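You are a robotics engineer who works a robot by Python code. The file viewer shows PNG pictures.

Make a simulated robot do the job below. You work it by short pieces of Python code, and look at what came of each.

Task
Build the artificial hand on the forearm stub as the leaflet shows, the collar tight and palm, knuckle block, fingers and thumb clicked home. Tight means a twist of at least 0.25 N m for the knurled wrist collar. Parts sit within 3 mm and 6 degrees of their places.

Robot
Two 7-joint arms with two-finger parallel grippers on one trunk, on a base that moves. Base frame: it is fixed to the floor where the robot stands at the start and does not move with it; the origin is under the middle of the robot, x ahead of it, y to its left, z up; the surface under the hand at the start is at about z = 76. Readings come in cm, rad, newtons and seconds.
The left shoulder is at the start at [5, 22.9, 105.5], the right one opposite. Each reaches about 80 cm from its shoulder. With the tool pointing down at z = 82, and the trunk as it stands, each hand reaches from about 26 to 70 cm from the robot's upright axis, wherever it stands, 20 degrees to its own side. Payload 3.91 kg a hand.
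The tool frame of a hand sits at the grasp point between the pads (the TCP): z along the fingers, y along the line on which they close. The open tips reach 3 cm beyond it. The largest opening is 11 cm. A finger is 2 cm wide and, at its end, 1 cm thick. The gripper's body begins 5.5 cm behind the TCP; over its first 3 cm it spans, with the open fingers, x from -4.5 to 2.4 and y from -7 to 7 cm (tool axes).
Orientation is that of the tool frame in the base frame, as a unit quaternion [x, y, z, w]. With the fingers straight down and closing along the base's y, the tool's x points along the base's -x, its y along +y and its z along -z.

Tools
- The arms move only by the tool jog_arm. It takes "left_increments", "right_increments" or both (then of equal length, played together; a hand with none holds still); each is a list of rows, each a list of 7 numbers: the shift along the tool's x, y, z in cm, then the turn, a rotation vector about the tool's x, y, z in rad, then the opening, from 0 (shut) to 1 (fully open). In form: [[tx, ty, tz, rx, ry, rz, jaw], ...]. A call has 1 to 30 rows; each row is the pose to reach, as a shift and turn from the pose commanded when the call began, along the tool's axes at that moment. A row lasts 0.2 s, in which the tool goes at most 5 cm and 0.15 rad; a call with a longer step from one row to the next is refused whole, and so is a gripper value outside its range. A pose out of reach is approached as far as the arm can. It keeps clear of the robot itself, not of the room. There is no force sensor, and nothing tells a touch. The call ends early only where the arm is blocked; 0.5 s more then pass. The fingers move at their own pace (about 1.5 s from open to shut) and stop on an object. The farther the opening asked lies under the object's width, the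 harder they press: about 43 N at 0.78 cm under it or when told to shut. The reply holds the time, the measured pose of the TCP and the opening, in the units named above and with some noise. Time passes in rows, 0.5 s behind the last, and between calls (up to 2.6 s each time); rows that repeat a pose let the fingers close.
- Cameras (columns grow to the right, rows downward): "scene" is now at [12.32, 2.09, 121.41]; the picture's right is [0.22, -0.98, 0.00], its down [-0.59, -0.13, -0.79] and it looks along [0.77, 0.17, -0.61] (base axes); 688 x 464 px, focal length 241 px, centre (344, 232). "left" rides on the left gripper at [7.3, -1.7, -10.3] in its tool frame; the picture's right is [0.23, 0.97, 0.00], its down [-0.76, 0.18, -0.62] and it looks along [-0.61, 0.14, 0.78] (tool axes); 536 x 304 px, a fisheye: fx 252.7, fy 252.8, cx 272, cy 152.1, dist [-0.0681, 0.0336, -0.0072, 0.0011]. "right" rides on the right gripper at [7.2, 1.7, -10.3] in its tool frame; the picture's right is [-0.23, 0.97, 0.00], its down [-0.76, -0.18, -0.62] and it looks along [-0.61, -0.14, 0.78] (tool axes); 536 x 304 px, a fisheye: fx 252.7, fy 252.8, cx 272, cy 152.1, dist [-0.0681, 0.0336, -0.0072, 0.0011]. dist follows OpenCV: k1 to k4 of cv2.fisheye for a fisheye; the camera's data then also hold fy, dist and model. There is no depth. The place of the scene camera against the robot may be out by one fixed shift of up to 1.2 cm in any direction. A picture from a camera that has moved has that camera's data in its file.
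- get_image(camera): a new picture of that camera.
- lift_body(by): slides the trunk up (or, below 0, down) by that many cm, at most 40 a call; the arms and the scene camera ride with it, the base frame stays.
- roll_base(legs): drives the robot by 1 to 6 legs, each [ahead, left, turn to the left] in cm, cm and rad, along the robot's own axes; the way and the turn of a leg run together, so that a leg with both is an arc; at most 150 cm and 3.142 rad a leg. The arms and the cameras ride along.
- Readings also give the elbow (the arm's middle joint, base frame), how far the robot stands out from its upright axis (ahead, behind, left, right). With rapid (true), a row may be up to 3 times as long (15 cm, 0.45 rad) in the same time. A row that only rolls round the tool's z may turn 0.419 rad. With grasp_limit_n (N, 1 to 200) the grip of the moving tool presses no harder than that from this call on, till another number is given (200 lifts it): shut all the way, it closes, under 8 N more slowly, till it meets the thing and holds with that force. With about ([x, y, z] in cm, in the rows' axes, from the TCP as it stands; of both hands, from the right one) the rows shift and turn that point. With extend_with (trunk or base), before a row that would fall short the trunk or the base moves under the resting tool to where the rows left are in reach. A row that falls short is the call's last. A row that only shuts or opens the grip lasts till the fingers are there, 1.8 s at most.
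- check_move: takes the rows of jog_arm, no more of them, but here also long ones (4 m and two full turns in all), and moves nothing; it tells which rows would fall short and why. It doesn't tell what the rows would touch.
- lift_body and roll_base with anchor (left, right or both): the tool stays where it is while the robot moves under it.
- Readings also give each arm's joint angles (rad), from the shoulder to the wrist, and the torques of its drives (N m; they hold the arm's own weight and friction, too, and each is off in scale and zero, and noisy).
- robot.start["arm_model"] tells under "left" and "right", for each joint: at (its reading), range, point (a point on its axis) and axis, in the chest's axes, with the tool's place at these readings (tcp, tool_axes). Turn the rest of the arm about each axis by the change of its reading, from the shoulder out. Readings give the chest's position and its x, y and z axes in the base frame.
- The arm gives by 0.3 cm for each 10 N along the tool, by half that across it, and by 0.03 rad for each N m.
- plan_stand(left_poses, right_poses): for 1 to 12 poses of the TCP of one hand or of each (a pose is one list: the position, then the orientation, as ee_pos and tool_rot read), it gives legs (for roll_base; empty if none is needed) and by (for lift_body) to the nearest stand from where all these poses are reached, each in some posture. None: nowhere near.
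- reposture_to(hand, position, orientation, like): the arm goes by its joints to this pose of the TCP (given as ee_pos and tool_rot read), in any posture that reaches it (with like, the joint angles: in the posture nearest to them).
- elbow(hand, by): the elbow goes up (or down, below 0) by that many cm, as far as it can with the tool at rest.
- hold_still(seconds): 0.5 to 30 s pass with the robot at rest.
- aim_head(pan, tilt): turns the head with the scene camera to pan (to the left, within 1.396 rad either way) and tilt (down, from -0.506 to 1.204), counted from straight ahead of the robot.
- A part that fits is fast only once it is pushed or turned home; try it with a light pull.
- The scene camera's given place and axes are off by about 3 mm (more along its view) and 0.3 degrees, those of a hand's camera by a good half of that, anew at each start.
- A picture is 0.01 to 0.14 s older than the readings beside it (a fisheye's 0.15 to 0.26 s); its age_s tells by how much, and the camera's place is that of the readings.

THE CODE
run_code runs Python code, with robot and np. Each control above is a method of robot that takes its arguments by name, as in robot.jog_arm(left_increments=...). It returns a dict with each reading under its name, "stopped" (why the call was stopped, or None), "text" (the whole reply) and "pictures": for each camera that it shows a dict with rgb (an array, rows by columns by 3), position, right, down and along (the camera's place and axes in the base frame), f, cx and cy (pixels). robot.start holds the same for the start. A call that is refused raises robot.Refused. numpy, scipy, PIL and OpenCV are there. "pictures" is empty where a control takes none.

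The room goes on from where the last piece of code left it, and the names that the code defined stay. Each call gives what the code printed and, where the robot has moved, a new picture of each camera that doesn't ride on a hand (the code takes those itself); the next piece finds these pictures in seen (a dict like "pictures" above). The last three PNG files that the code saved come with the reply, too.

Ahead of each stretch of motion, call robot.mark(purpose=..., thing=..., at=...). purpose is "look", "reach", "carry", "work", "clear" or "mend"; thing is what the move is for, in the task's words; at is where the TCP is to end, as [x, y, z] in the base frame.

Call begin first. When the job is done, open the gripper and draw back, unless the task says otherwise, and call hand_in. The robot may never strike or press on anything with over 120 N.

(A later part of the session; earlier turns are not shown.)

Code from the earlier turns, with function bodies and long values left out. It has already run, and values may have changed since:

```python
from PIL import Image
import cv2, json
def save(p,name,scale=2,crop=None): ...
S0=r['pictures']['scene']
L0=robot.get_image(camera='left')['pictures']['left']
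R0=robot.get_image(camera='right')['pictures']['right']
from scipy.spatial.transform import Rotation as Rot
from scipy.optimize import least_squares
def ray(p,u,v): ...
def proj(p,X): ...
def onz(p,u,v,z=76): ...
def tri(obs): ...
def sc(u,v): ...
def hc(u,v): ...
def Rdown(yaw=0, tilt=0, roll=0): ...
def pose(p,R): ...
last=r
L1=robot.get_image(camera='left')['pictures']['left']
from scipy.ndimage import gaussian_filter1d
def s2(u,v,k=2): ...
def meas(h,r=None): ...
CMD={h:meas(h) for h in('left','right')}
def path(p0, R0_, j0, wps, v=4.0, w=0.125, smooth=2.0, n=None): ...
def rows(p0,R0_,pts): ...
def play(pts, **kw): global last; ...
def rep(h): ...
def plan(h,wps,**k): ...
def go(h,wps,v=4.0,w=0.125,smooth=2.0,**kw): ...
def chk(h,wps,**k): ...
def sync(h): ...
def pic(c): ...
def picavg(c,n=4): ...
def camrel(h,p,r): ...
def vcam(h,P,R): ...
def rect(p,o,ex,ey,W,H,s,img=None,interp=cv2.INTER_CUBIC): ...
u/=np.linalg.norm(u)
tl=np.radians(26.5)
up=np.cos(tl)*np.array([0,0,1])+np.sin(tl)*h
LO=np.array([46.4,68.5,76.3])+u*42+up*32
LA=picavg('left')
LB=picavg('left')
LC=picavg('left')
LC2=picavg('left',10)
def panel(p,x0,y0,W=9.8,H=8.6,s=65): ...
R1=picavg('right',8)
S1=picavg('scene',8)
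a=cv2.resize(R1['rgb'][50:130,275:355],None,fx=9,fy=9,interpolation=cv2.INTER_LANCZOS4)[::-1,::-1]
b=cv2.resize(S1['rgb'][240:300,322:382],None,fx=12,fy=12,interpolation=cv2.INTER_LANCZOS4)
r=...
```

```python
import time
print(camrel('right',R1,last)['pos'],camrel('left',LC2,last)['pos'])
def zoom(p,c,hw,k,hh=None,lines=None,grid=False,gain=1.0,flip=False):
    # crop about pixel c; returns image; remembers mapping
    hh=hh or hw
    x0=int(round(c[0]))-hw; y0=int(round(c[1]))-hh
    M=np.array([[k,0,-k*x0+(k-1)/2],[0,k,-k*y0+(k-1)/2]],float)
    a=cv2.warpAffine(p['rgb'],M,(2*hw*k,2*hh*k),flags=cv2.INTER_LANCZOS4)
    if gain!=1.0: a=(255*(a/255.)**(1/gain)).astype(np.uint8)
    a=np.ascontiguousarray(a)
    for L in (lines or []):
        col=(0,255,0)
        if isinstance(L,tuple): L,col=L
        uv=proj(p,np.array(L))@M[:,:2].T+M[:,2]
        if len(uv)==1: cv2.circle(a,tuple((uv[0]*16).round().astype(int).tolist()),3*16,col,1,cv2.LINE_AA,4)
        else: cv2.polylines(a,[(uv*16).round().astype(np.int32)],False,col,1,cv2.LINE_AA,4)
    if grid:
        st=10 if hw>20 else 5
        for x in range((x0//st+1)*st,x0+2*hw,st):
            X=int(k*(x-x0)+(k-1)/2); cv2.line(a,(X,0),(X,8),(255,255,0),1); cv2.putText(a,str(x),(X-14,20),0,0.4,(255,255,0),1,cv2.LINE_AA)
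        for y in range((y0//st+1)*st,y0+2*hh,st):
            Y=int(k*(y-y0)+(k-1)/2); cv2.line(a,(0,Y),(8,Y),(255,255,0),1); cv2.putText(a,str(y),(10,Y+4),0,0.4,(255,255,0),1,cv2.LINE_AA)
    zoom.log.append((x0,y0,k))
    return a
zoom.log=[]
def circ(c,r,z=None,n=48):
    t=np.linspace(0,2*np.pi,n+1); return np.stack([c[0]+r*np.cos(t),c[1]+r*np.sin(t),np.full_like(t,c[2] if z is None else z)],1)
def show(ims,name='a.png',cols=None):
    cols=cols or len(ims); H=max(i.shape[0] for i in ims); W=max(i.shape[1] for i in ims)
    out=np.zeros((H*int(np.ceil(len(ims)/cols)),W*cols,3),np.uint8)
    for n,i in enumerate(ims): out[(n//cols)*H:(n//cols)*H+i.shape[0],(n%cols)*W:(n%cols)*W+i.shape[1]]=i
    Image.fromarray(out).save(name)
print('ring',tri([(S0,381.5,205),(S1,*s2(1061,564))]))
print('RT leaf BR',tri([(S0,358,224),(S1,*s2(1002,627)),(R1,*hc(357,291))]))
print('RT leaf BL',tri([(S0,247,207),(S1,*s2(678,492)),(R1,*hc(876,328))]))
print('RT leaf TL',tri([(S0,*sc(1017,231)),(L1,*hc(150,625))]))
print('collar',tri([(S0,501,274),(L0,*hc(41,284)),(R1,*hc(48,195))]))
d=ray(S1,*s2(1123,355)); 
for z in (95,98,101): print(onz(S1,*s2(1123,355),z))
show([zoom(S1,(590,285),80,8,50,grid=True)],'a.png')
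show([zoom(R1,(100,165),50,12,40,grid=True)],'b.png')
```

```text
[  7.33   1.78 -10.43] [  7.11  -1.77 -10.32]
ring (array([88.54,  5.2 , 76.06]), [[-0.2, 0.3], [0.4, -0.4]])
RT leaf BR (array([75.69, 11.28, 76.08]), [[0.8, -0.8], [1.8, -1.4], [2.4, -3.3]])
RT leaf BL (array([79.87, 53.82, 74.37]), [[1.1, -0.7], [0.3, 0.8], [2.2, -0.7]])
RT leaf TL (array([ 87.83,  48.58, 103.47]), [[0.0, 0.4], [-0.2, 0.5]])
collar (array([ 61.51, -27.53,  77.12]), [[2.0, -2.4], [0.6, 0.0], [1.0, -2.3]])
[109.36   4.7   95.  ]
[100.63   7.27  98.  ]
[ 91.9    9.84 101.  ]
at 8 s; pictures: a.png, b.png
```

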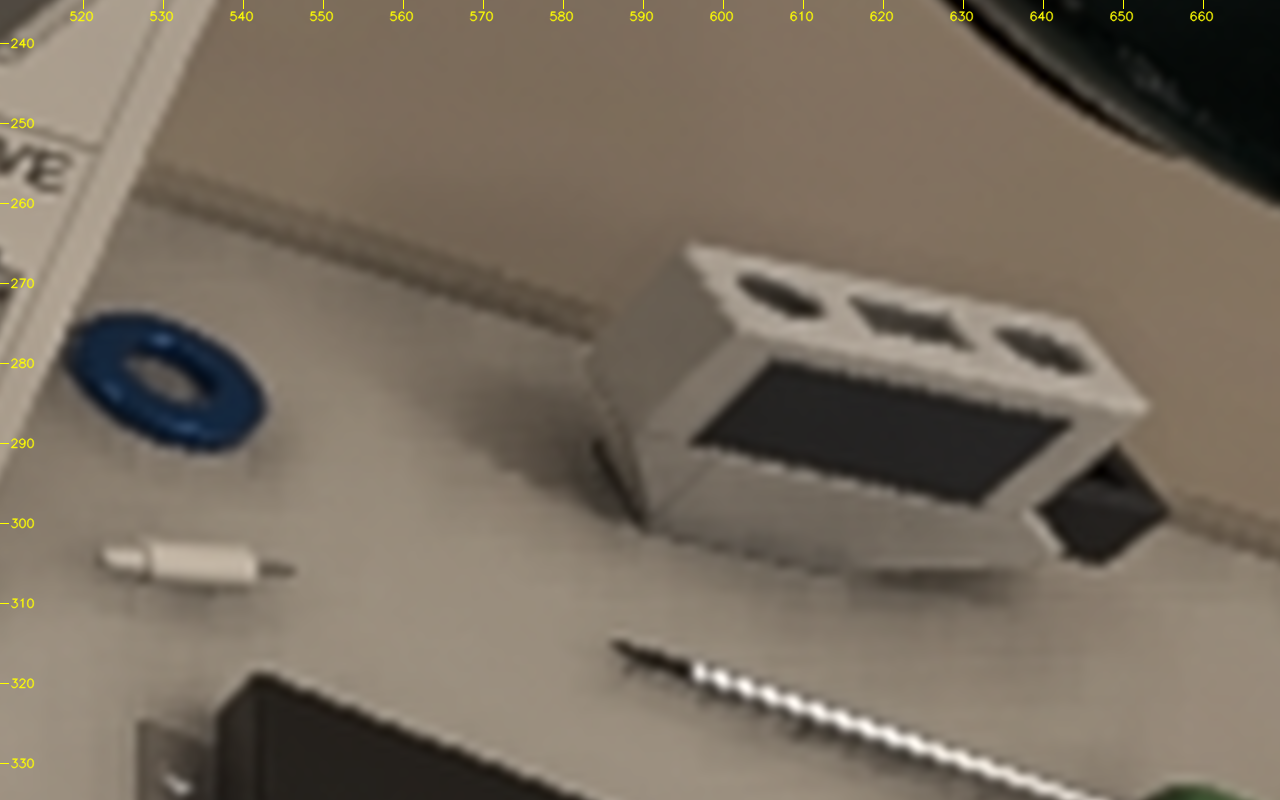

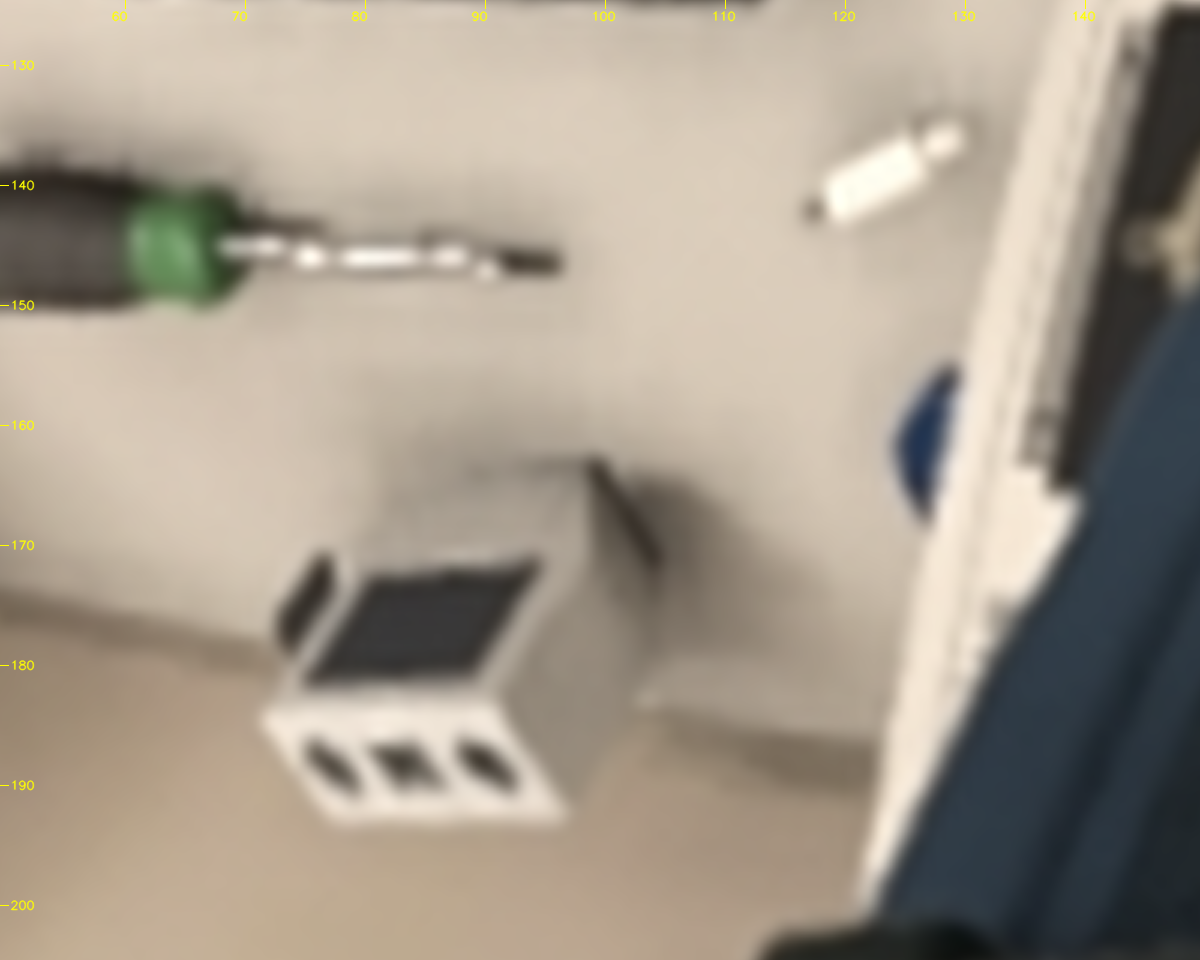

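```python
def camM(p): return np.stack([p['right'],p['down'],p['along']],1)
for nm,p,P,R in (('L0',L0,*meas('left',robot.start)),('LA',LA,[48,88,108],Rdown(-4,40)),('LB',LB,[46,87,97.5],Rdown(-4,40)),('LC',LC,[42,87,89],Rdown(-4,40)),('LC2',LC2,[42,87,89],Rdown(-4,40)),('LC2m',LC2,*meas('left')),('R0',R0,*meas('right',robot.start)),('R1',R1,*meas('right'))):
    print(nm,np.round(R.T@(p['position']-P),2),np.round(np.degrees(Rot.from_matrix(R.T@camM(p)).as_rotvec()),2))
print(LC['position'],LC2['position'])
```

```text
L0 [  7.36  -1.74 -10.41] [-32.57 -25.84  73.94]
LA [  7.04  -1.6  -10.55] [-32.36 -25.5   73.7 ]
LB [  7.1   -1.71 -10.46] [-32.62 -25.69  73.55]
LC [  7.07  -1.65 -10.4 ] [-32.54 -25.57  73.64]
LC2 [  7.07  -1.65 -10.4 ] [-32.54 -25.57  73.64]
LC2m [  7.11  -1.77 -10.32] [-32.61 -25.86  73.76]
R0 [  7.38   1.55 -10.47] [-27.56 -34.26  98.78]
R1 [  7.33   1.78 -10.43] [-27.32 -34.6   98.77]
[29.81 86.2  92.42] [29.81 86.2  92.42]
at 8 s; pictures: none, as the robot has not moved
```

```python
AM=robot.start['arm_model']
def chest(r=None):
    r=r or last; return np.array(r['chest position']),np.array(r['chest axes']).T
def fk(h,q,ch=None,full=False):
    m=AM[h]; R=np.eye(3); t=np.zeros(3); pts=[]
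    for i in range(7):
        a=np.array(m['axis'][i]); a=a/np.linalg.norm(a); p=np.array(m['point'][i])
        pts.append(R@p+t)
        Ri=Rot.from_rotvec(a*(q[i]-m['at'][i])).as_matrix(); t=R@(p-Ri@p)+t; R=R@Ri
    c,C=ch or chest()
    P=c+C@(R@np.array(m['tcp'])+t); Rt=C@R@np.array(m['tool_axes']).T
    if full: return P,Rt,np.array([c+C@p for p in pts])
    return P,Rt
def ik(h,P,R,q0,ch=None,wq=0.02,elb=None):
    lo,hi=np.array(AM[h]['range']).T; q0=np.clip(np.array(q0,float),lo+.03,hi-.03)
    def f(q):
        p,r,pts=fk(h,q,ch,True); e=[p-P,30*Rot.from_matrix(r@R.T).as_rotvec(),wq*(q-q0)]
        if elb is not None: e.append([0.02*(pts[3][2]-elb)])
        return np.concatenate(e)
    s=least_squares(f,q0,bounds=(lo+.02,hi-.02)); return s.x,np.linalg.norm(s.fun[:6])
def Q(h): return np.array(last[h+'_joint angles'])
for h in('left','right'):
    p,R=fk(h,Q(h)); P,Rm=meas(h); print(h,p-P,np.degrees(Rot.from_matrix(R@Rm.T).as_rotvec()))
q=Q('right').copy(); q[6]=1.8
for P,R in (([74,-2,102],Rdown(90,10)),([88.3,0,90],Rdown(90,10)),([88.3,4.7,79.2],Rdown(90,10)),([70.5,45,92],Rdown(90,10)),([70.5,45,84],Rdown(90,10))):
    q,e=ik('right',np.array(P),R,q); print(P,q,round(e,3),fk('right',q,full=True)[2][[3,5]].ravel())
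chk('left',[([38,66,98],None,None),([54,53,96],Rdown(-15,35),None)])
```

```text
left [-0.02 -0.06 -0.06] [-0.01 -0.11  0.05]
right [-0.08 -0.12 -0.13] [-0.01  0.    0.03]
[74, -2, 102] [ 1.64  1.15 -1.17  1.61 -1.38  1.92  2.36] 0.0 [ 52.8  -21.76 107.15  74.    -5.3  120.71]
[88.3, 0, 90] [ 1.51  0.78 -1.3   0.9  -1.58  1.66  1.96] 0.0 [ 59.91 -12.3  104.55  88.3   -3.3  108.71]
[88.3, 4.7, 79.2] [ 1.33  0.68 -1.33  0.88 -1.61  1.44  2.  ] 0.0 [60.46 -9.8  99.87 88.3   1.4  97.91]
[70.5, 45, 92] [ 1.57 -0.09 -1.36  0.94 -1.64  1.57  2.86] 0.0 [ 60.32  13.82 105.9   70.5   41.7  110.71]
[70.5, 45, 84] [ 1.44 -0.08 -1.43  0.96 -1.71  1.45  2.86] 0.0 [ 60.25  13.45 101.73  70.5   41.7  102.71]
14 rows: left hand would fall short: row 9 (row 9: joint 4 at its end (1 is at the shoulder); short by 1.3 cm and 0.017 rad; another posture of the arm reaches the last pose; with extend_with the robot looks for a place from which the rows are in reach)
at 8 s; pictures: scene
```

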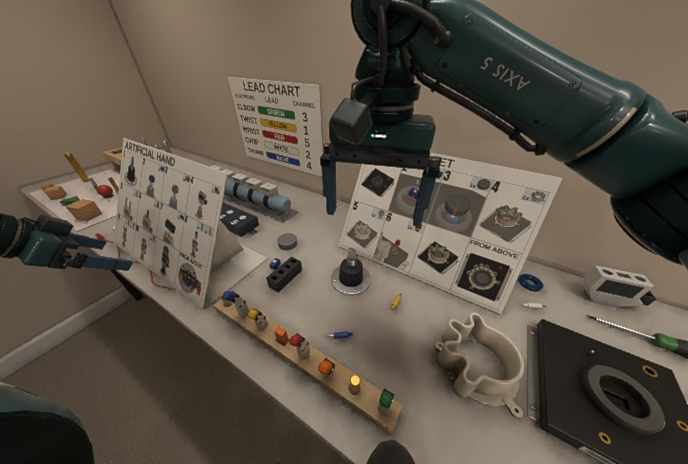

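```python
print(onz(S1,560,272.5),onz(S1,670,301),onz(R1,60,176),onz(R1,115,186))
def rows(p0,R0_,pts):
    out=[];prev=np.zeros(3)
    for p,R,j in pts:
        rv=Rot.from_matrix(R0_.T@R).as_rotvec(); a=np.linalg.norm(rv)
        if a>1e-6:
            alt=rv*(1-2*np.pi/a)
            if np.linalg.norm(alt-prev)<np.linalg.norm(rv-prev): rv=alt
        prev=rv
        out.append([*map(float,R0_.T@(p-p0)),*map(float,rv),float(np.clip(j,0,1))])
    return out
sync('right')
wr=[([65,23,107],Rdown(-80,0),0.85),([71,9,106],Rdown(-175,0),0.7),([78,-1,102],Rdown(95,5),0.6),([85,-1,92],Rdown(90,10),0.6)]
wl=[([47,77,103],Rdown(-8,36),None),([53,60,103],Rdown(-18,33),None),([56,52,93],Rdown(-22,32),None)]
pr=plan('right',wr,w=0.3); pl=plan('left',wl,n=len(pr))
print(len(pr))
print(robot.check_move(left_increments=rows(*CMD['left'],pl),right_increments=rows(*CMD['right'],pr))['text'])
```

```text
[95.5  -1.67 76.  ] [ 96.49 -22.21  76.  ] [ 97.43 -31.38  76.  ] [98.78 -6.44 76.  ]
22
every row is in reach
at 8 s; pictures: scene
```

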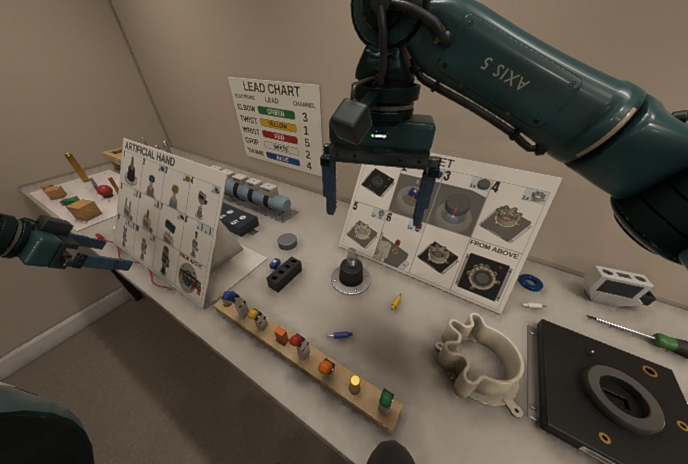

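```python
robot.mark(purpose='reach',thing='blue washer',at=[85,-1,92])
play({'left':pl,'right':pr},rapid=True)
R2=picavg('right'); L2=picavg('left'); rd2=last
save(R2,'r.png',2.5); save(L2,'l.png',2.5)
```

```text
left t 13.3 at [56.04 51.96 93.01] err [ 0.04 -0.04  0.01] rot err(deg,base) [ 0.15  0.16 -0.15] open 11.0 q [-0.482, 2.267, 0.424, 2.293, 1.669, -0.55, 0.494] elbow [24.91, 71.0, 122.97]
right t 13.3 at [84.98 -1.14 91.84] err [-0.02 -0.14 -0.16] rot err(deg,base) [-0.02 -0.06 -0.25] open 6.62 q [1.984, 0.874, -2.14, 1.143, -1.073, 1.391, 1.993] elbow [56.96, -15.33, 113.37]
at 13 s; pictures: scene, r.png, l.png
```

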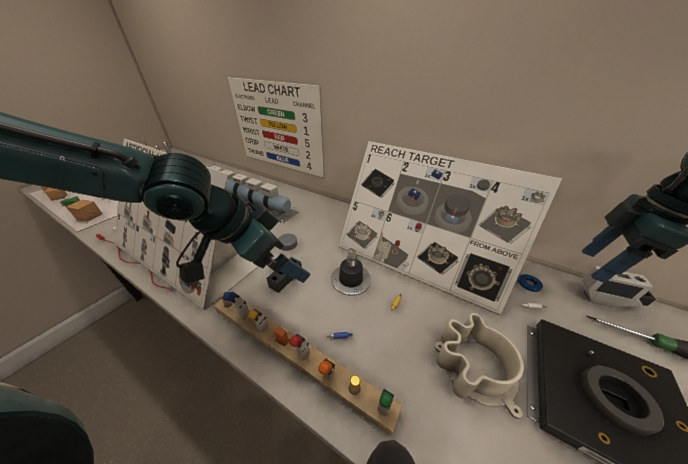

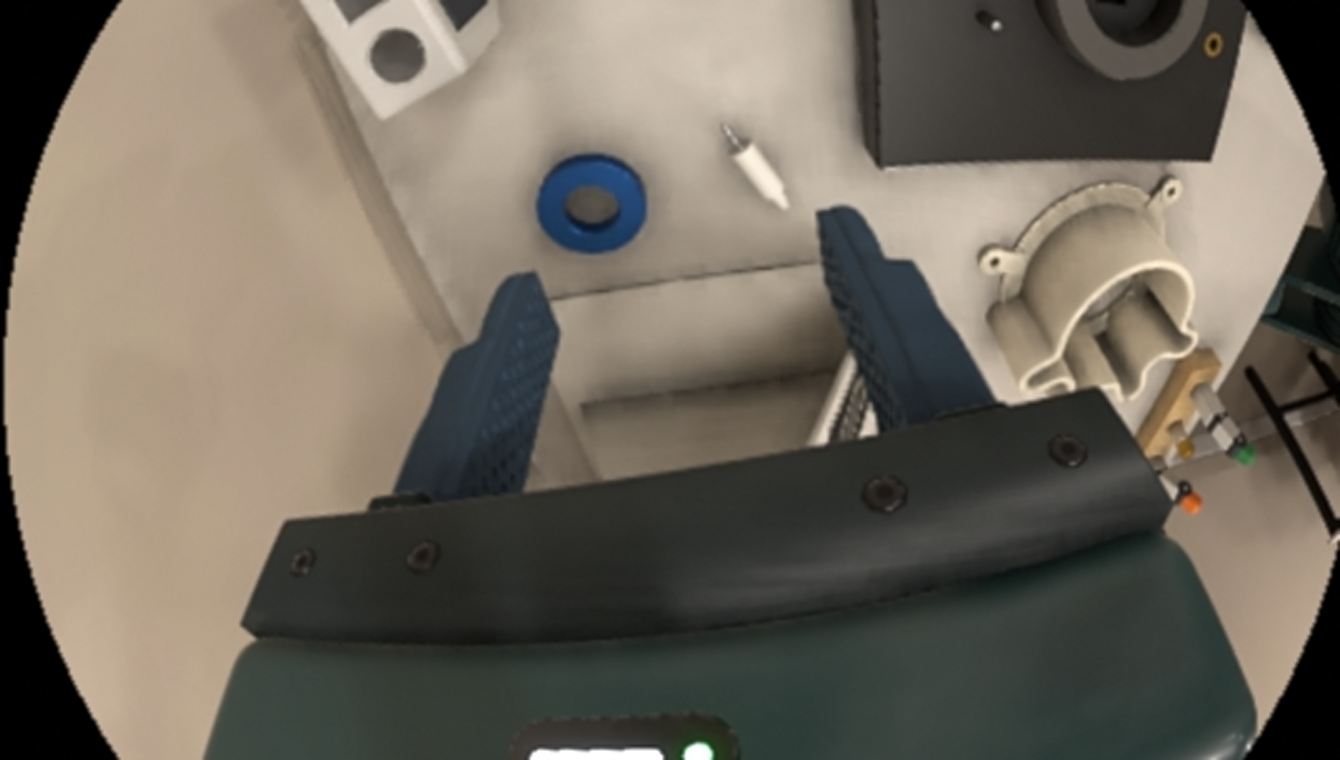

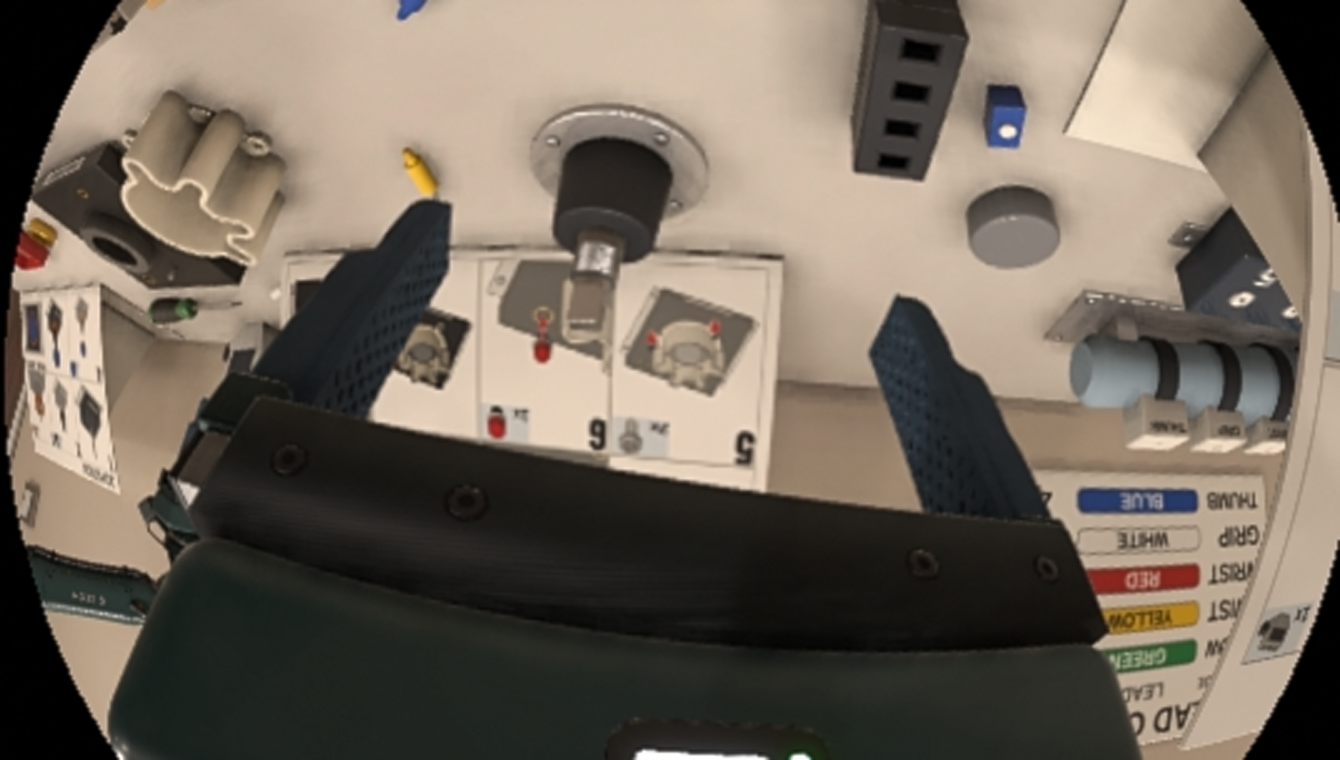

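```python
S2=picavg('scene')
PICS={'S0':(S0,'scene'),'S1':(S1,'scene'),'S2':(S2,'scene'),'L0':(L0,'left'),'L1':(L1,'left'),'LA':(LA,'left'),'LB':(LB,'left'),'LC':(LC2,'left'),'L2':(L2,'left'),'R0':(R0,'right'),'R1':(R1,'right'),'R2':(R2,'right')}
CAL={c:np.zeros(6) for c in('scene','left','right')}
def corr(p,c,x=None,extra=None):
    x=CAL[c] if x is None else x
    if extra is not None: x=x+extra
    M=camM(p); q=dict(p); q['position']=np.array(p['position'])+M@x[:3]; M2=M@Rot.from_rotvec(x[3:]).as_matrix()
    q['right'],q['down'],q['along']=M2.T; return q
def C(n): return corr(*PICS[n])
def gray(p): return cv2.cvtColor(p['rgb'],cv2.COLOR_RGB2GRAY).astype(np.float32)
def basis(n):
    n=np.array(n,float);n/=np.linalg.norm(n); a=np.cross(n,[0,0,1.]) if abs(n[2])<0.99 else np.array([0,-1.,0]); a/=np.linalg.norm(a); return a,np.cross(a,n)*1.0,n
def patch(p,X,a,b,hw,s,g=None):
    return rect(p,X-a*hw-b*hw,a,b,2*hw,2*hw,s,img=gray(p) if g is None else g)
def pxscale(p,X,a,b):
    J=np.stack([proj(p,X+a*.1)-proj(p,X),proj(p,X+b*.1)-proj(p,X)],1)*10; return np.linalg.svd(J)[1]
def track(X,n,names,hw=1.6,srch=1.5,thr=0.85,s=20):
    a,b,n=basis(n); vis=[]
    for nm in names:
        p=C(nm); uv=proj(p,X); H,W=p['rgb'].shape[:2]; d=p['position']-X
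        if d@p['along']<0 and 6<uv[0]<W-6 and 6<uv[1]<H-6 and d@n/np.linalg.norm(d)>0.3: vis.append((nm,p,pxscale(p,X,a,b)))
    vis.sort(key=lambda t:-t[2][1]); best=[]
    for ref in vis[:3]:
        T0=patch(ref[1],X,a,b,hw,s)
        if T0.std()<10: continue
        obs=[(ref[0],*proj(ref[1],X))]
        for nm,p,scl in vis:
            if nm==ref[0]: continue
            sg=0.6*s*np.sqrt(max(1/scl.mean()**2-1/ref[2].mean()**2,1e-4)); T=cv2.GaussianBlur(T0,(0,0),max(sg,.3))
            I=patch(p,X,a,b,hw+srch,s); m=cv2.matchTemplate(I,T,cv2.TM_CCOEFF_NORMED); _,mx,_,(i,j)=cv2.minMaxLoc(m)
            if mx>thr and 0<i<m.shape[1]-1 and 0<j<m.shape[0]-1:
                di=.5*(m[j,i-1]-m[j,i+1])/(m[j,i-1]-2*mx+m[j,i+1]); dj=.5*(m[j-1,i]-m[j+1,i])/(m[j-1,i]-2*mx+m[j+1,i])
                obs.append((nm,*proj(p,X+a*((i+di)/s-srch)+b*((j+dj)/s-srch))))
        if len(obs)>len(best): best=obs
    return best
def corners(nm,o,ex,ey,W,H,N=40,md=1.5):
    g=rect(C(nm),o,ex,ey,W,H,10,img=gray(PICS[nm][0])); c=cv2.goodFeaturesToTrack(g,N,0.03,md*10,blockSize=11)
    return [np.array(o)+np.array(ex)*(x+.5)/10+np.array(ey)*(y+.5)/10 for x,y in c[:,0]]
u2=np.array([0.06,1,0]);u2/=np.linalg.norm(u2); h2=np.array([u2[1],-u2[0],0]); up2=np.cos(tl)*np.array([0,0,1])+np.sin(tl)*h2; LO2=np.array([75.7,11.3,76.2])+u2*40+up2*28
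n1=np.cross(up,u); n2=np.cross(up2,u2); print(n1,n2)
FE=[]
for X in corners('S2',LO2,-u2,-up2,39,27,60): FE.append((X,n2))
for nm,y0 in (('LA',3),('LB',13),('LC',22)):
    for X in corners(nm,LO-u*3-up*y0,-u,-up,38,9,18): FE.append((X,n1))
for (uu,vv,z) in ((1298,741,78.3),(1210,875,78.3),(1366,851,78.3),(1033,820,76.4),(877,690,76.4),(1061,564,76.8),(793,603,76.5),(683,670,76.5),(1068,610,76.5),(709,762,81.5),(575,478,77.5),(550,523,77.5),(672,562,76.5),(712,581,76.5),(733,550,76.5),(568,543,79)):
    FE.append((onz(S1,*s2(uu,vv),z),np.array([0,0,1.])))
def runtrack(srch=1.8):
    global TR_
    TR_=[track(X,n,list(PICS),srch=srch) for X,n in FE]
    from collections import Counter
    print(Counter(o[0] for t in TR_ if len(t)>1 for o in t))
runtrack()
```

```text
[-0.89  0.04  0.45] [-0.89  0.05  0.45]
Counter({'S1': 91, 'LB': 78, 'S2': 76, 'S0': 74, 'L1': 59, 'LC': 58, 'LA': 56, 'L0': 33, 'L2': 23, 'R1': 18, 'R0': 11})
at 13 s; pictures: none, as the robot has not moved
```

```python
from scipy.sparse import lil_matrix
EXTRA={}
MAN=[]   # manual tracks
def C(n): return corr(*PICS[n],extra=EXTRA.get(n))
def ba(pp=0.04,pr_=0.05,verbose=True):
    tr=[t for t in TR_+MAN if len(set(np.round(PICS[o[0]][0]['position'],0).tobytes() for o in t))>1]
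    X0=[];keep=[]
    for t in tr:
        X,e=tri([(C(o[0]),o[1],o[2]) for o in t])
        if np.abs(e).max()<6 and 72<X[2]<125: X0.append(X);keep.append(t)
    tr=keep; names=list(PICS); cams=['scene','left','right']; nx=18+6*len(names)
    ob={n:np.array([(i,o[1],o[2]) for i,t in enumerate(tr) for o in t if o[0]==n]).reshape(-1,3) for n in names}
    sig={'scene':np.r_[.8,.8,.8,np.radians([.3,.3,.3])],'left':np.r_[.15,.15,.2,np.radians([.18,.18,.18])]}; sig['right']=sig['left']
    ps=np.r_[pp,pp,pp,np.radians([pr_]*3)]
    def f(x,split=False):
        X=x[nx:].reshape(-1,3); e=[]
        for k,n in enumerate(names):
            p,c=PICS[n]; j=cams.index(c); q=corr(p,c,x[6*j:6*j+6]+x[18+6*k:24+6*k]); o=ob[n]
            e.append(((proj(q,X[o[:,0].astype(int)])-o[:,1:])/0.3).ravel() if len(o) else np.zeros(0))
        if split: return e
        e=[r/(1+r**2/4)**.25 for r in e]
        return np.concatenate(e+[x[:18]/np.concatenate([sig[c] for c in cams]),x[18:nx]/np.tile(ps,len(names))])
    x0=np.concatenate([np.concatenate([CAL[c] for c in cams]),np.zeros(6*len(names)),np.ravel(X0)])
    s=least_squares(f,x0,x_scale='jac',max_nfev=15)
    for j,c in enumerate(cams): CAL[c]=s.x[6*j:6*j+6].copy()
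    cov=np.sqrt(np.diag(np.linalg.pinv(s.jac.T@s.jac)))
    for k,n in enumerate(names): EXTRA[n]=s.x[18+6*k:24+6*k].copy()
    if verbose:
        for j,c in enumerate(cams): print(c,CAL[c][:3],np.degrees(CAL[c][3:]),'+-',cov[6*j:6*j+3],np.degrees(cov[6*j+3:6*j+6]))
        for n,e in zip(names,f(s.x,True)): print(n,len(e)//2,'med px',np.round(np.median(np.abs(e))*.3,2) if len(e) else '-',EXTRA[n][:3],np.degrees(EXTRA[n][3:]))
    return tr,s.x[nx:].reshape(-1,3)
t0=time.time(); tr,XX=ba(); print(time.time()-t0)
print(XX[-14:])
```

```text
scene [ 0.66 -0.79 -0.44] [-0.2   0.32 -0.32] +- [0.1  0.11 0.07] [0.09 0.07 0.06]
left [ 0.26  0.05 -0.06] [-0.16 -0.21 -0.14] +- [0.09 0.08 0.06] [0.09 0.06 0.05]
right [-0.01  0.02  0.11] [-0.15 -0.07  0.21] +- [0.11 0.1  0.09] [0.13 0.09 0.07]
S0 71 med px 0.06 [ 0.03 -0.01 -0.02] [-0.    0.02  0.  ]
S1 89 med px 0.04 [-0.01 -0.    0.01] [-0.   -0.01 -0.  ]
S2 74 med px 0.05 [-0.02  0.    0.01] [-0.   -0.01 -0.01]
L0 32 med px 0.07 [ 0.02 -0.02  0.01] [0.02 0.   0.02]
L1 57 med px 0.06 [-0.02  0.02 -0.02] [-0.05 -0.02  0.04]
LA 56 med px 0.04 [ 0.   -0.1  -0.06] [ 0.1  -0.03 -0.02]
LB 76 med px 0.05 [0.02 0.01 0.01] [ 0.05 -0.03  0.09]
LC 57 med px 0.06 [-0.02  0.08 -0.  ] [-0.06 -0.07  0.02]
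L2 23 med px 0.13 [0.01 0.   0.06] [-0.07  0.13 -0.16]
R0 11 med px 0.14 [-0.01 -0.    0.01] [-0.01 -0.   -0.01]
R1 18 med px 0.08 [ 0.01  0.01 -0.01] [-0.   -0.    0.03]
R2 0 med px - [-0.  0.  0.] [ 0.  0. -0.]
8.063844203948975
[[ 58.39  -1.95  78.73]
 [ 63.84 -10.58  79.24]
 [ 57.36   8.26  76.74]
 [ 61.62  22.4   76.64]
 [ 77.93   8.69  85.95]
 [ 67.52  32.53  76.64]
 [ 54.86  39.64  76.45]
 [ 80.07   5.82  77.  ]
 [ 73.37  67.34  77.17]
 [ 64.11  64.17  77.41]
 [ 67.02  47.18  76.02]
 [ 66.17  41.81  76.54]
 [ 73.22  41.14  75.96]
 [ 61.49  58.49  79.32]]
at 13 s; pictures: none, as the robot has not moved
```

```python
R2b=picavg('right',6); L2b=picavg('left',6)
for a,b in((R2,R2b),(L2,L2b)):
    print(a['position'],b['position'],a['age_s'],b['age_s'],cv2.phaseCorrelate(gray(a)[10:130,120:400].copy(),gray(b)[10:130,120:400].copy()))
PICS['R2']=(R2b,'right'); PICS['L2']=(L2b,'left'); R2,L2=R2b,L2b
from scipy.ndimage import map_coordinates
def edgepts(p,pts3,srch=2.0,chan=None,pol=0,sm=0.6):
    # for a 3D polyline: find strongest edge along the image normal; returns (uv, normal, strength)
    img=p['rgb'].astype(np.float32); 
    if chan is not None: img=(img@np.array(chan,np.float32))[...,None]
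    uv=proj(p,pts3); t=np.gradient(uv,axis=0); t/=np.linalg.norm(t,axis=1)[:,None]+1e-9; n=np.stack([t[:,1],-t[:,0]],1)
    s=np.arange(-srch-1.5,srch+1.51,0.1); P=uv[:,None]+n[:,None]*s[None,:,None]
    prof=np.stack([map_coordinates(img[...,c],[P[...,1],P[...,0]],order=3,mode='nearest') for c in range(img.shape[2])],-1)
    g=gaussian_filter1d(prof,sm/0.1,axis=1,order=1)*10
    g=np.linalg.norm(g,axis=2) if pol==0 else pol*g.mean(2)
    ok=np.abs(s)<=srch; g=np.where(ok[None],g,0); i=g.argmax(1); st=g.max(1); st[np.abs(s[i])>srch-.15]=0
    return uv+n*s[i][:,None],n,st
def fit(model,x0,free=None,srch=(2.5,1.5,1.0),minst=4,prior=None,verbose=True):
    # model(x) -> list of (pic, pts3, opts)
    x=np.array(x0,float); free=list(range(len(x))) if free is None else list(free)
    for sr in srch:
        E=[edgepts(m[0],m[1],sr,**(m[2] if len(m)>2 else {})) for m in model(x)]
        def f(y):
            z=x.copy(); z[free]=y
            e=[(((proj(m[0],m[1])-e[0])*e[1]).sum(1))[e[2]>minst] for m,e in zip(model(z),E)]
            if prior: e.append([(z[i]-v)/s_*0.3 for i,(v,s_) in prior.items()])
            return np.concatenate(e)
        s=least_squares(f,x[free],loss='soft_l1',f_scale=0.3); x[free]=s.x
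    if verbose: print('fit',np.round(x,3).tolist(),'n',len(s.fun),'med',np.round(np.median(np.abs(s.fun)),2))
    return x
def arc(c,r,z,a0,a1,n=24):
    t=np.radians(np.linspace(a0,a1,n)); return np.stack([c[0]+r*np.cos(t),c[1]+r*np.sin(t),np.full_like(t,z)],1)
def az(p,c): d=p['position'][:2]-np.array(c[:2]); return np.degrees(np.arctan2(d[1],d[0]))
def near(p,c,r,z,w=75,n=24): a=az(p,c); return arc(c,r,z,a-w,a+w,n)
def far(p,c,r,z,w=75,n=24): a=az(p,c)+180; return arc(c,r,z,a-w,a+w,n)
def side(p,c,r0,z0,r1,z1,sg,n=10):
    d=np.linalg.norm(p['position'][:2]-np.array(c[:2])); a=np.radians(az(p,c))+sg*np.arccos(r0/d); t=np.linspace(0,1,n); r=r0+(r1-r0)*t
    return np.stack([c[0]+r*np.cos(a),c[1]+r*np.sin(a),z0+(z1-z0)*t],1)
c=onz(C('R2'),*hc(592,203),76.4); print(c)
print('wall',onz(C('R2'),*hc(410,250)),onz(C('R2'),*hc(385,250)), 'base sheet',onz(C('R2'),*hc(560,299)),onz(C('R2'),*hc(815,262)))
show([zoom(C('R2'),proj(C('R2'),c),30,11,lines=[circ(c,2,76.7),circ(c,1,76.7)]),zoom(C('L2'),(245,88),42,7,50,grid=True,gain=1.3)])
```

```text
[ 82.98 -10.1  100.84] [ 82.98 -10.1  100.84] 0.237 0.237 ((-0.002264830590860356, 0.009094367233046796), 1.0037736303276485)
[44.58 54.8  98.02] [44.58 54.8  98.02] 0.239 0.239 ((-0.00046505923759809775, 0.0024262929108402886), 0.9985271357827716)
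[89.44  4.02 76.4 ]
wall [99.35  3.85 76.  ] [100.69   3.35  76.  ] base sheet [93.04  9.37 76.  ] [79.83 10.42 76.  ]
at 13 s; pictures: a.png
```

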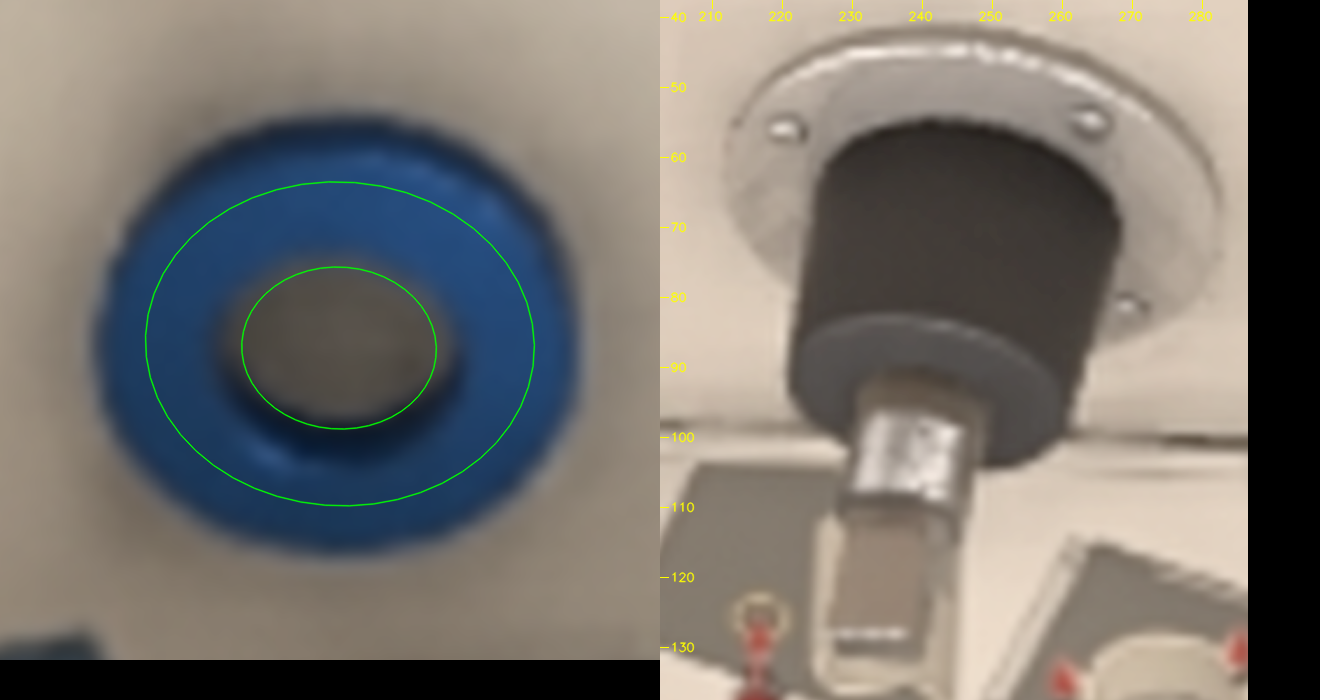

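```python
def m_ring(x,names=('R2','S2','S0')):
    cx,cy,ro,ri,z0,z1=x; out=[]
    for n in names:
        p=C(n); o=dict(chan=[-1,0,1]) if False else {}
        out+=[(p,near(p,x,ro,z0+.1,70),o),(p,far(p,x,ro,z1-.1,70),o)]
        if n=='R2': out+=[(p,near(p,x,ri,z1-.1,55),o),(p,far(p,x,ri,z0+.1,55),o)]
    return out
xr=fit(m_ring,[89.44,4.02,2.45,1.25,76,76.9],srch=(1.5,1,1))
def m_stub(x,names=('L2','R1','S2','L1','R0')):
    cx,cy,rb,zb,rt,zt,rf,zf=x; out=[]
    for n in names:
        p=C(n)
        out+=[(p,near(p,x,rb,zb,70)),(p,side(p,x,rb,zb+.6,rt,zt-.4,1)),(p,side(p,x,rb,zb+.6,rt,zt-.4,-1))]
        a=az(p,x); out+=[(p,arc(x,rt,zt,a+95,a+135,8)),(p,arc(x,rt,zt,a-135,a-95,8))]
        if n in('L2','R1'): out+=[(p,near(p,x,rt,zt,50))]
    return out
xs=fit(m_stub,[70.6,44.7,2.9,76.4,2.5,80.6,4.8,76.4],free=range(6),srch=(3,2,1))
def ov(model,x,names,c,hw,k,name='a.png',extra=[],cols=None,gain=1.3,hh=None):
    ims=[]
    for n in names:
        p=C(n); L=[m[1] for m in model(x,(n,))] if model else []
        sc_=pxscale(p,np.array(c,float),p['right'],p['down']).mean(); h_=int(hw*sc_); kk=max(1,int(k/(2*h_)))
        im=zoom(p,proj(p,c),h_,kk,hh=int(hh*sc_) if hh else None,lines=L+extra,gain=gain,grid=True); cv2.putText(im,n,(30,im.shape[0]-10),0,0.6,(255,0,255),2); ims.append(im)
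    show(ims,name,cols)
ov(m_stub,xs,('L2','R1','S2','L1','R0'),[xs[0],xs[1],80],6,520,cols=3)
ov(m_ring,xr,('R2','S2','S0'),[xr[0],xr[1],76.4],3.5,480,'b.png')
```

```text
fit [89.483, 4.043, 2.498, 1.243, 76.012, 76.97] n 189 med 0.1
fit [70.268, 44.111, 3.167, 76.467, 2.532, 80.743, 4.8, 76.4] n 192 med 0.21
at 13 s; pictures: a.png, b.png
```

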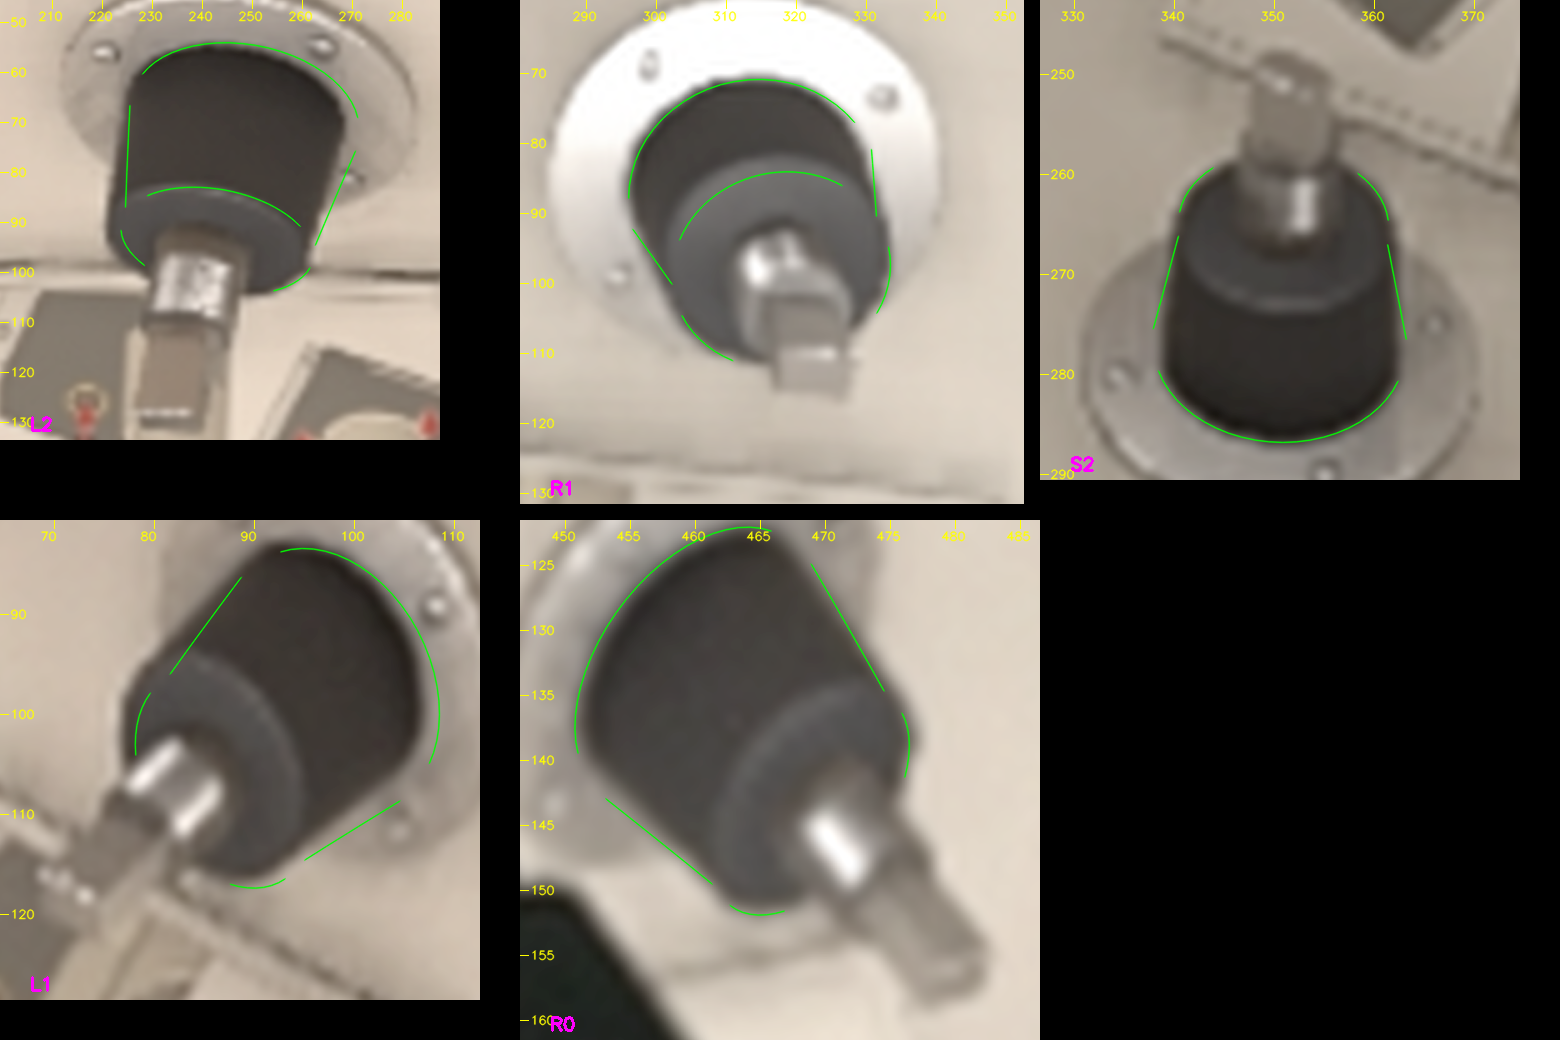

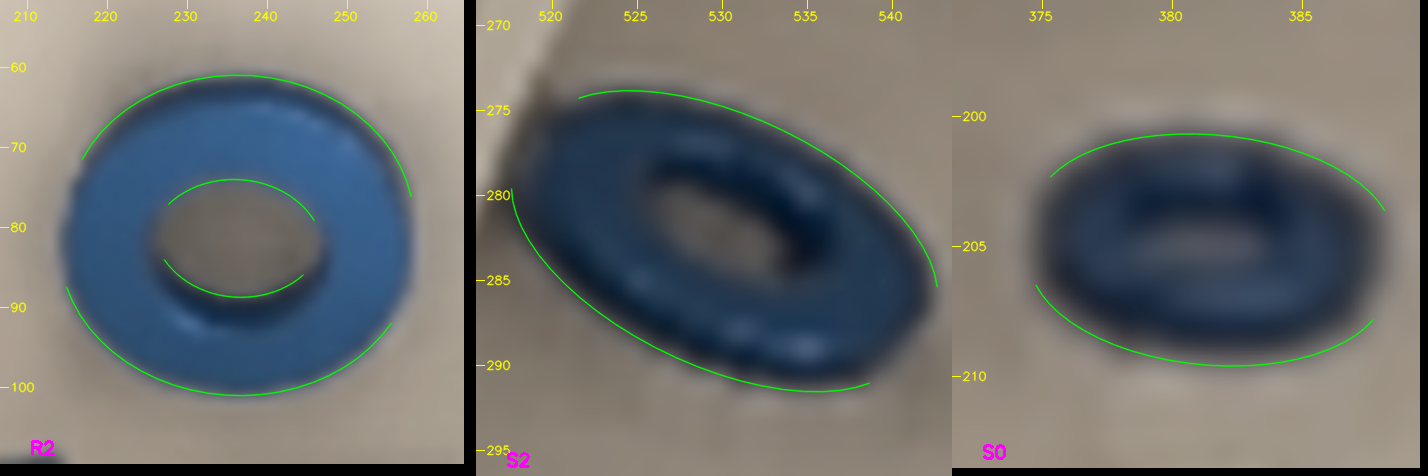

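```python
xs=fit(m_stub,[70.15,44.0,3.0,76.4,2.7,80.6,4.8,76.4],free=range(6),srch=(2.5,2,2,1.5,1))
def box(c,yaw,a,b,z0,z1):
    # a along heading yaw (depth), b across; half sizes
    e=np.array([np.cos(np.radians(yaw)),np.sin(np.radians(yaw)),0]); g=np.array([-e[1],e[0],0]); c=np.array([c[0],c[1],0.])
    K=[c+e*a*i+g*b*j for i,j in((1,1),(1,-1),(-1,-1),(-1,1),(1,1))]; Z=np.array([0,0,1.])
    return [np.array(K)+Z*z1,np.array(K)+Z*z0]+[np.array([k+Z*z0,k+Z*z1]) for k in K[:4]]
ov(m_stub,xs,('L2','R1','S2','L1','R0'),[xs[0],xs[1],81.5],5.5,520,cols=3,extra=[(circ(xs,1.1,83.0),(255,0,0))]+[(l,(0,255,255)) for l in box(xs,0,.5,.7,83,85.2)])
scr=[tri([(C('L2'),220.3,56.0),(C('R1'),299.0,69.0),(C('S2'),355.2,290.2)]),tri([(C('L2'),263.9,54.7),(C('R1'),332.7,73.6),(C('S2'),334.8,280.2),(C('L1'),108.2,89.3)]),tri([(C('R1'),294.8,99.0),(C('S2'),366.2,275)]),tri([(C('L2'),269.5,81.3),(C('L1'),104.5,110.3)])]
for s_ in scr: print(s_, np.degrees(np.arctan2(s_[0][1]-xs[1],s_[0][0]-xs[0])))
```

```text
fit [69.957, 43.917, 3.035, 76.644, 2.668, 80.949, 4.8, 76.4] n 346 med 0.1
(array([66.87, 41.17, 76.69]), [[0.0, 0.1], [-0.0, -0.0], [0.0, -0.0]]) -138.2760472013431
(array([67.25, 46.97, 76.68]), [[-0.3, 0.1], [-0.2, -0.1], [-0.2, 0.1], [0.1, 0.3]]) 131.5566144671382
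(array([72.77, 40.9 , 76.36]), [[-0.1, 0.1], [-0.1, 0.0]]) -46.99799657945158
(array([72.49, 46.75, 77.02]), [[0.2, -0.2], [-0.2, 0.1]]) 48.17970762527877
at 13 s; pictures: a.png
```

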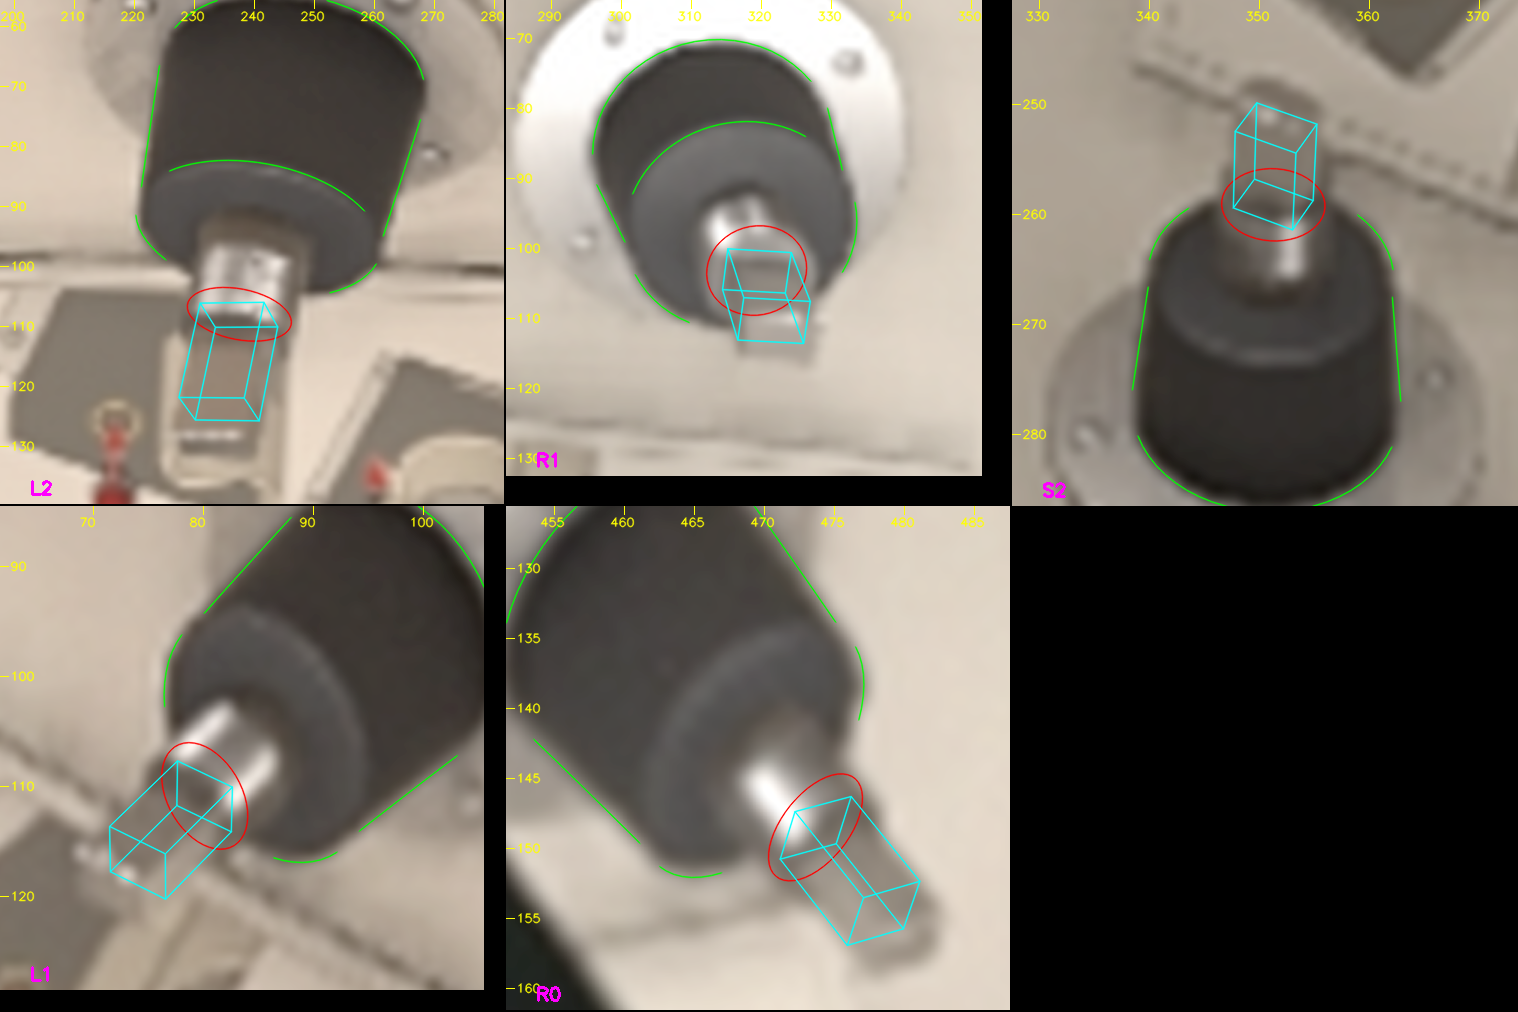

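```python
NOM={}
for h,n,r in(('right','R2',rd2),('left','L2',rd2)):
    P,R=meas(h,r); p=PICS[n][0]; NOM[h]=(R.T@(p['position']-P),R.T@camM(p)); print(h,NOM[h][0],np.degrees(Rot.from_matrix(NOM[h][1]).as_rotvec()))
def toolcam(n):
    p,c=PICS[n]; q=dict(p); q['position']=NOM[c][0]; q['right'],q['down'],q['along']=NOM[c][1].T; return corr(q,c)
def fing(o):
    L=[]
    for sg in(1,-1):
        y=sg*o/2
        L+=[np.array([[1,y,0],[1,y,1.5],[.6,y,3],[-.6,y,3],[-1,y,1.5],[-1,y,0]]),np.array([[.6,y,3],[.6,y+sg*.8,3]])]
    return L
ims=[]
for n,o in(('R1',11),('R2',6.62)):
    p=toolcam(n)
    for sg in(-1,1): ims.append(zoom(p,proj(p,[0,sg*o/2,1.8]),32,9,lines=fing(o),gain=2.0,grid=True))
show(ims,cols=2)
```

```text
right [  7.27   1.95 -10.42] [-27.4  -34.45  98.84]
left [  7.29  -1.68 -10.42] [-32.56 -25.71  73.76]
at 13 s; pictures: a.png
```

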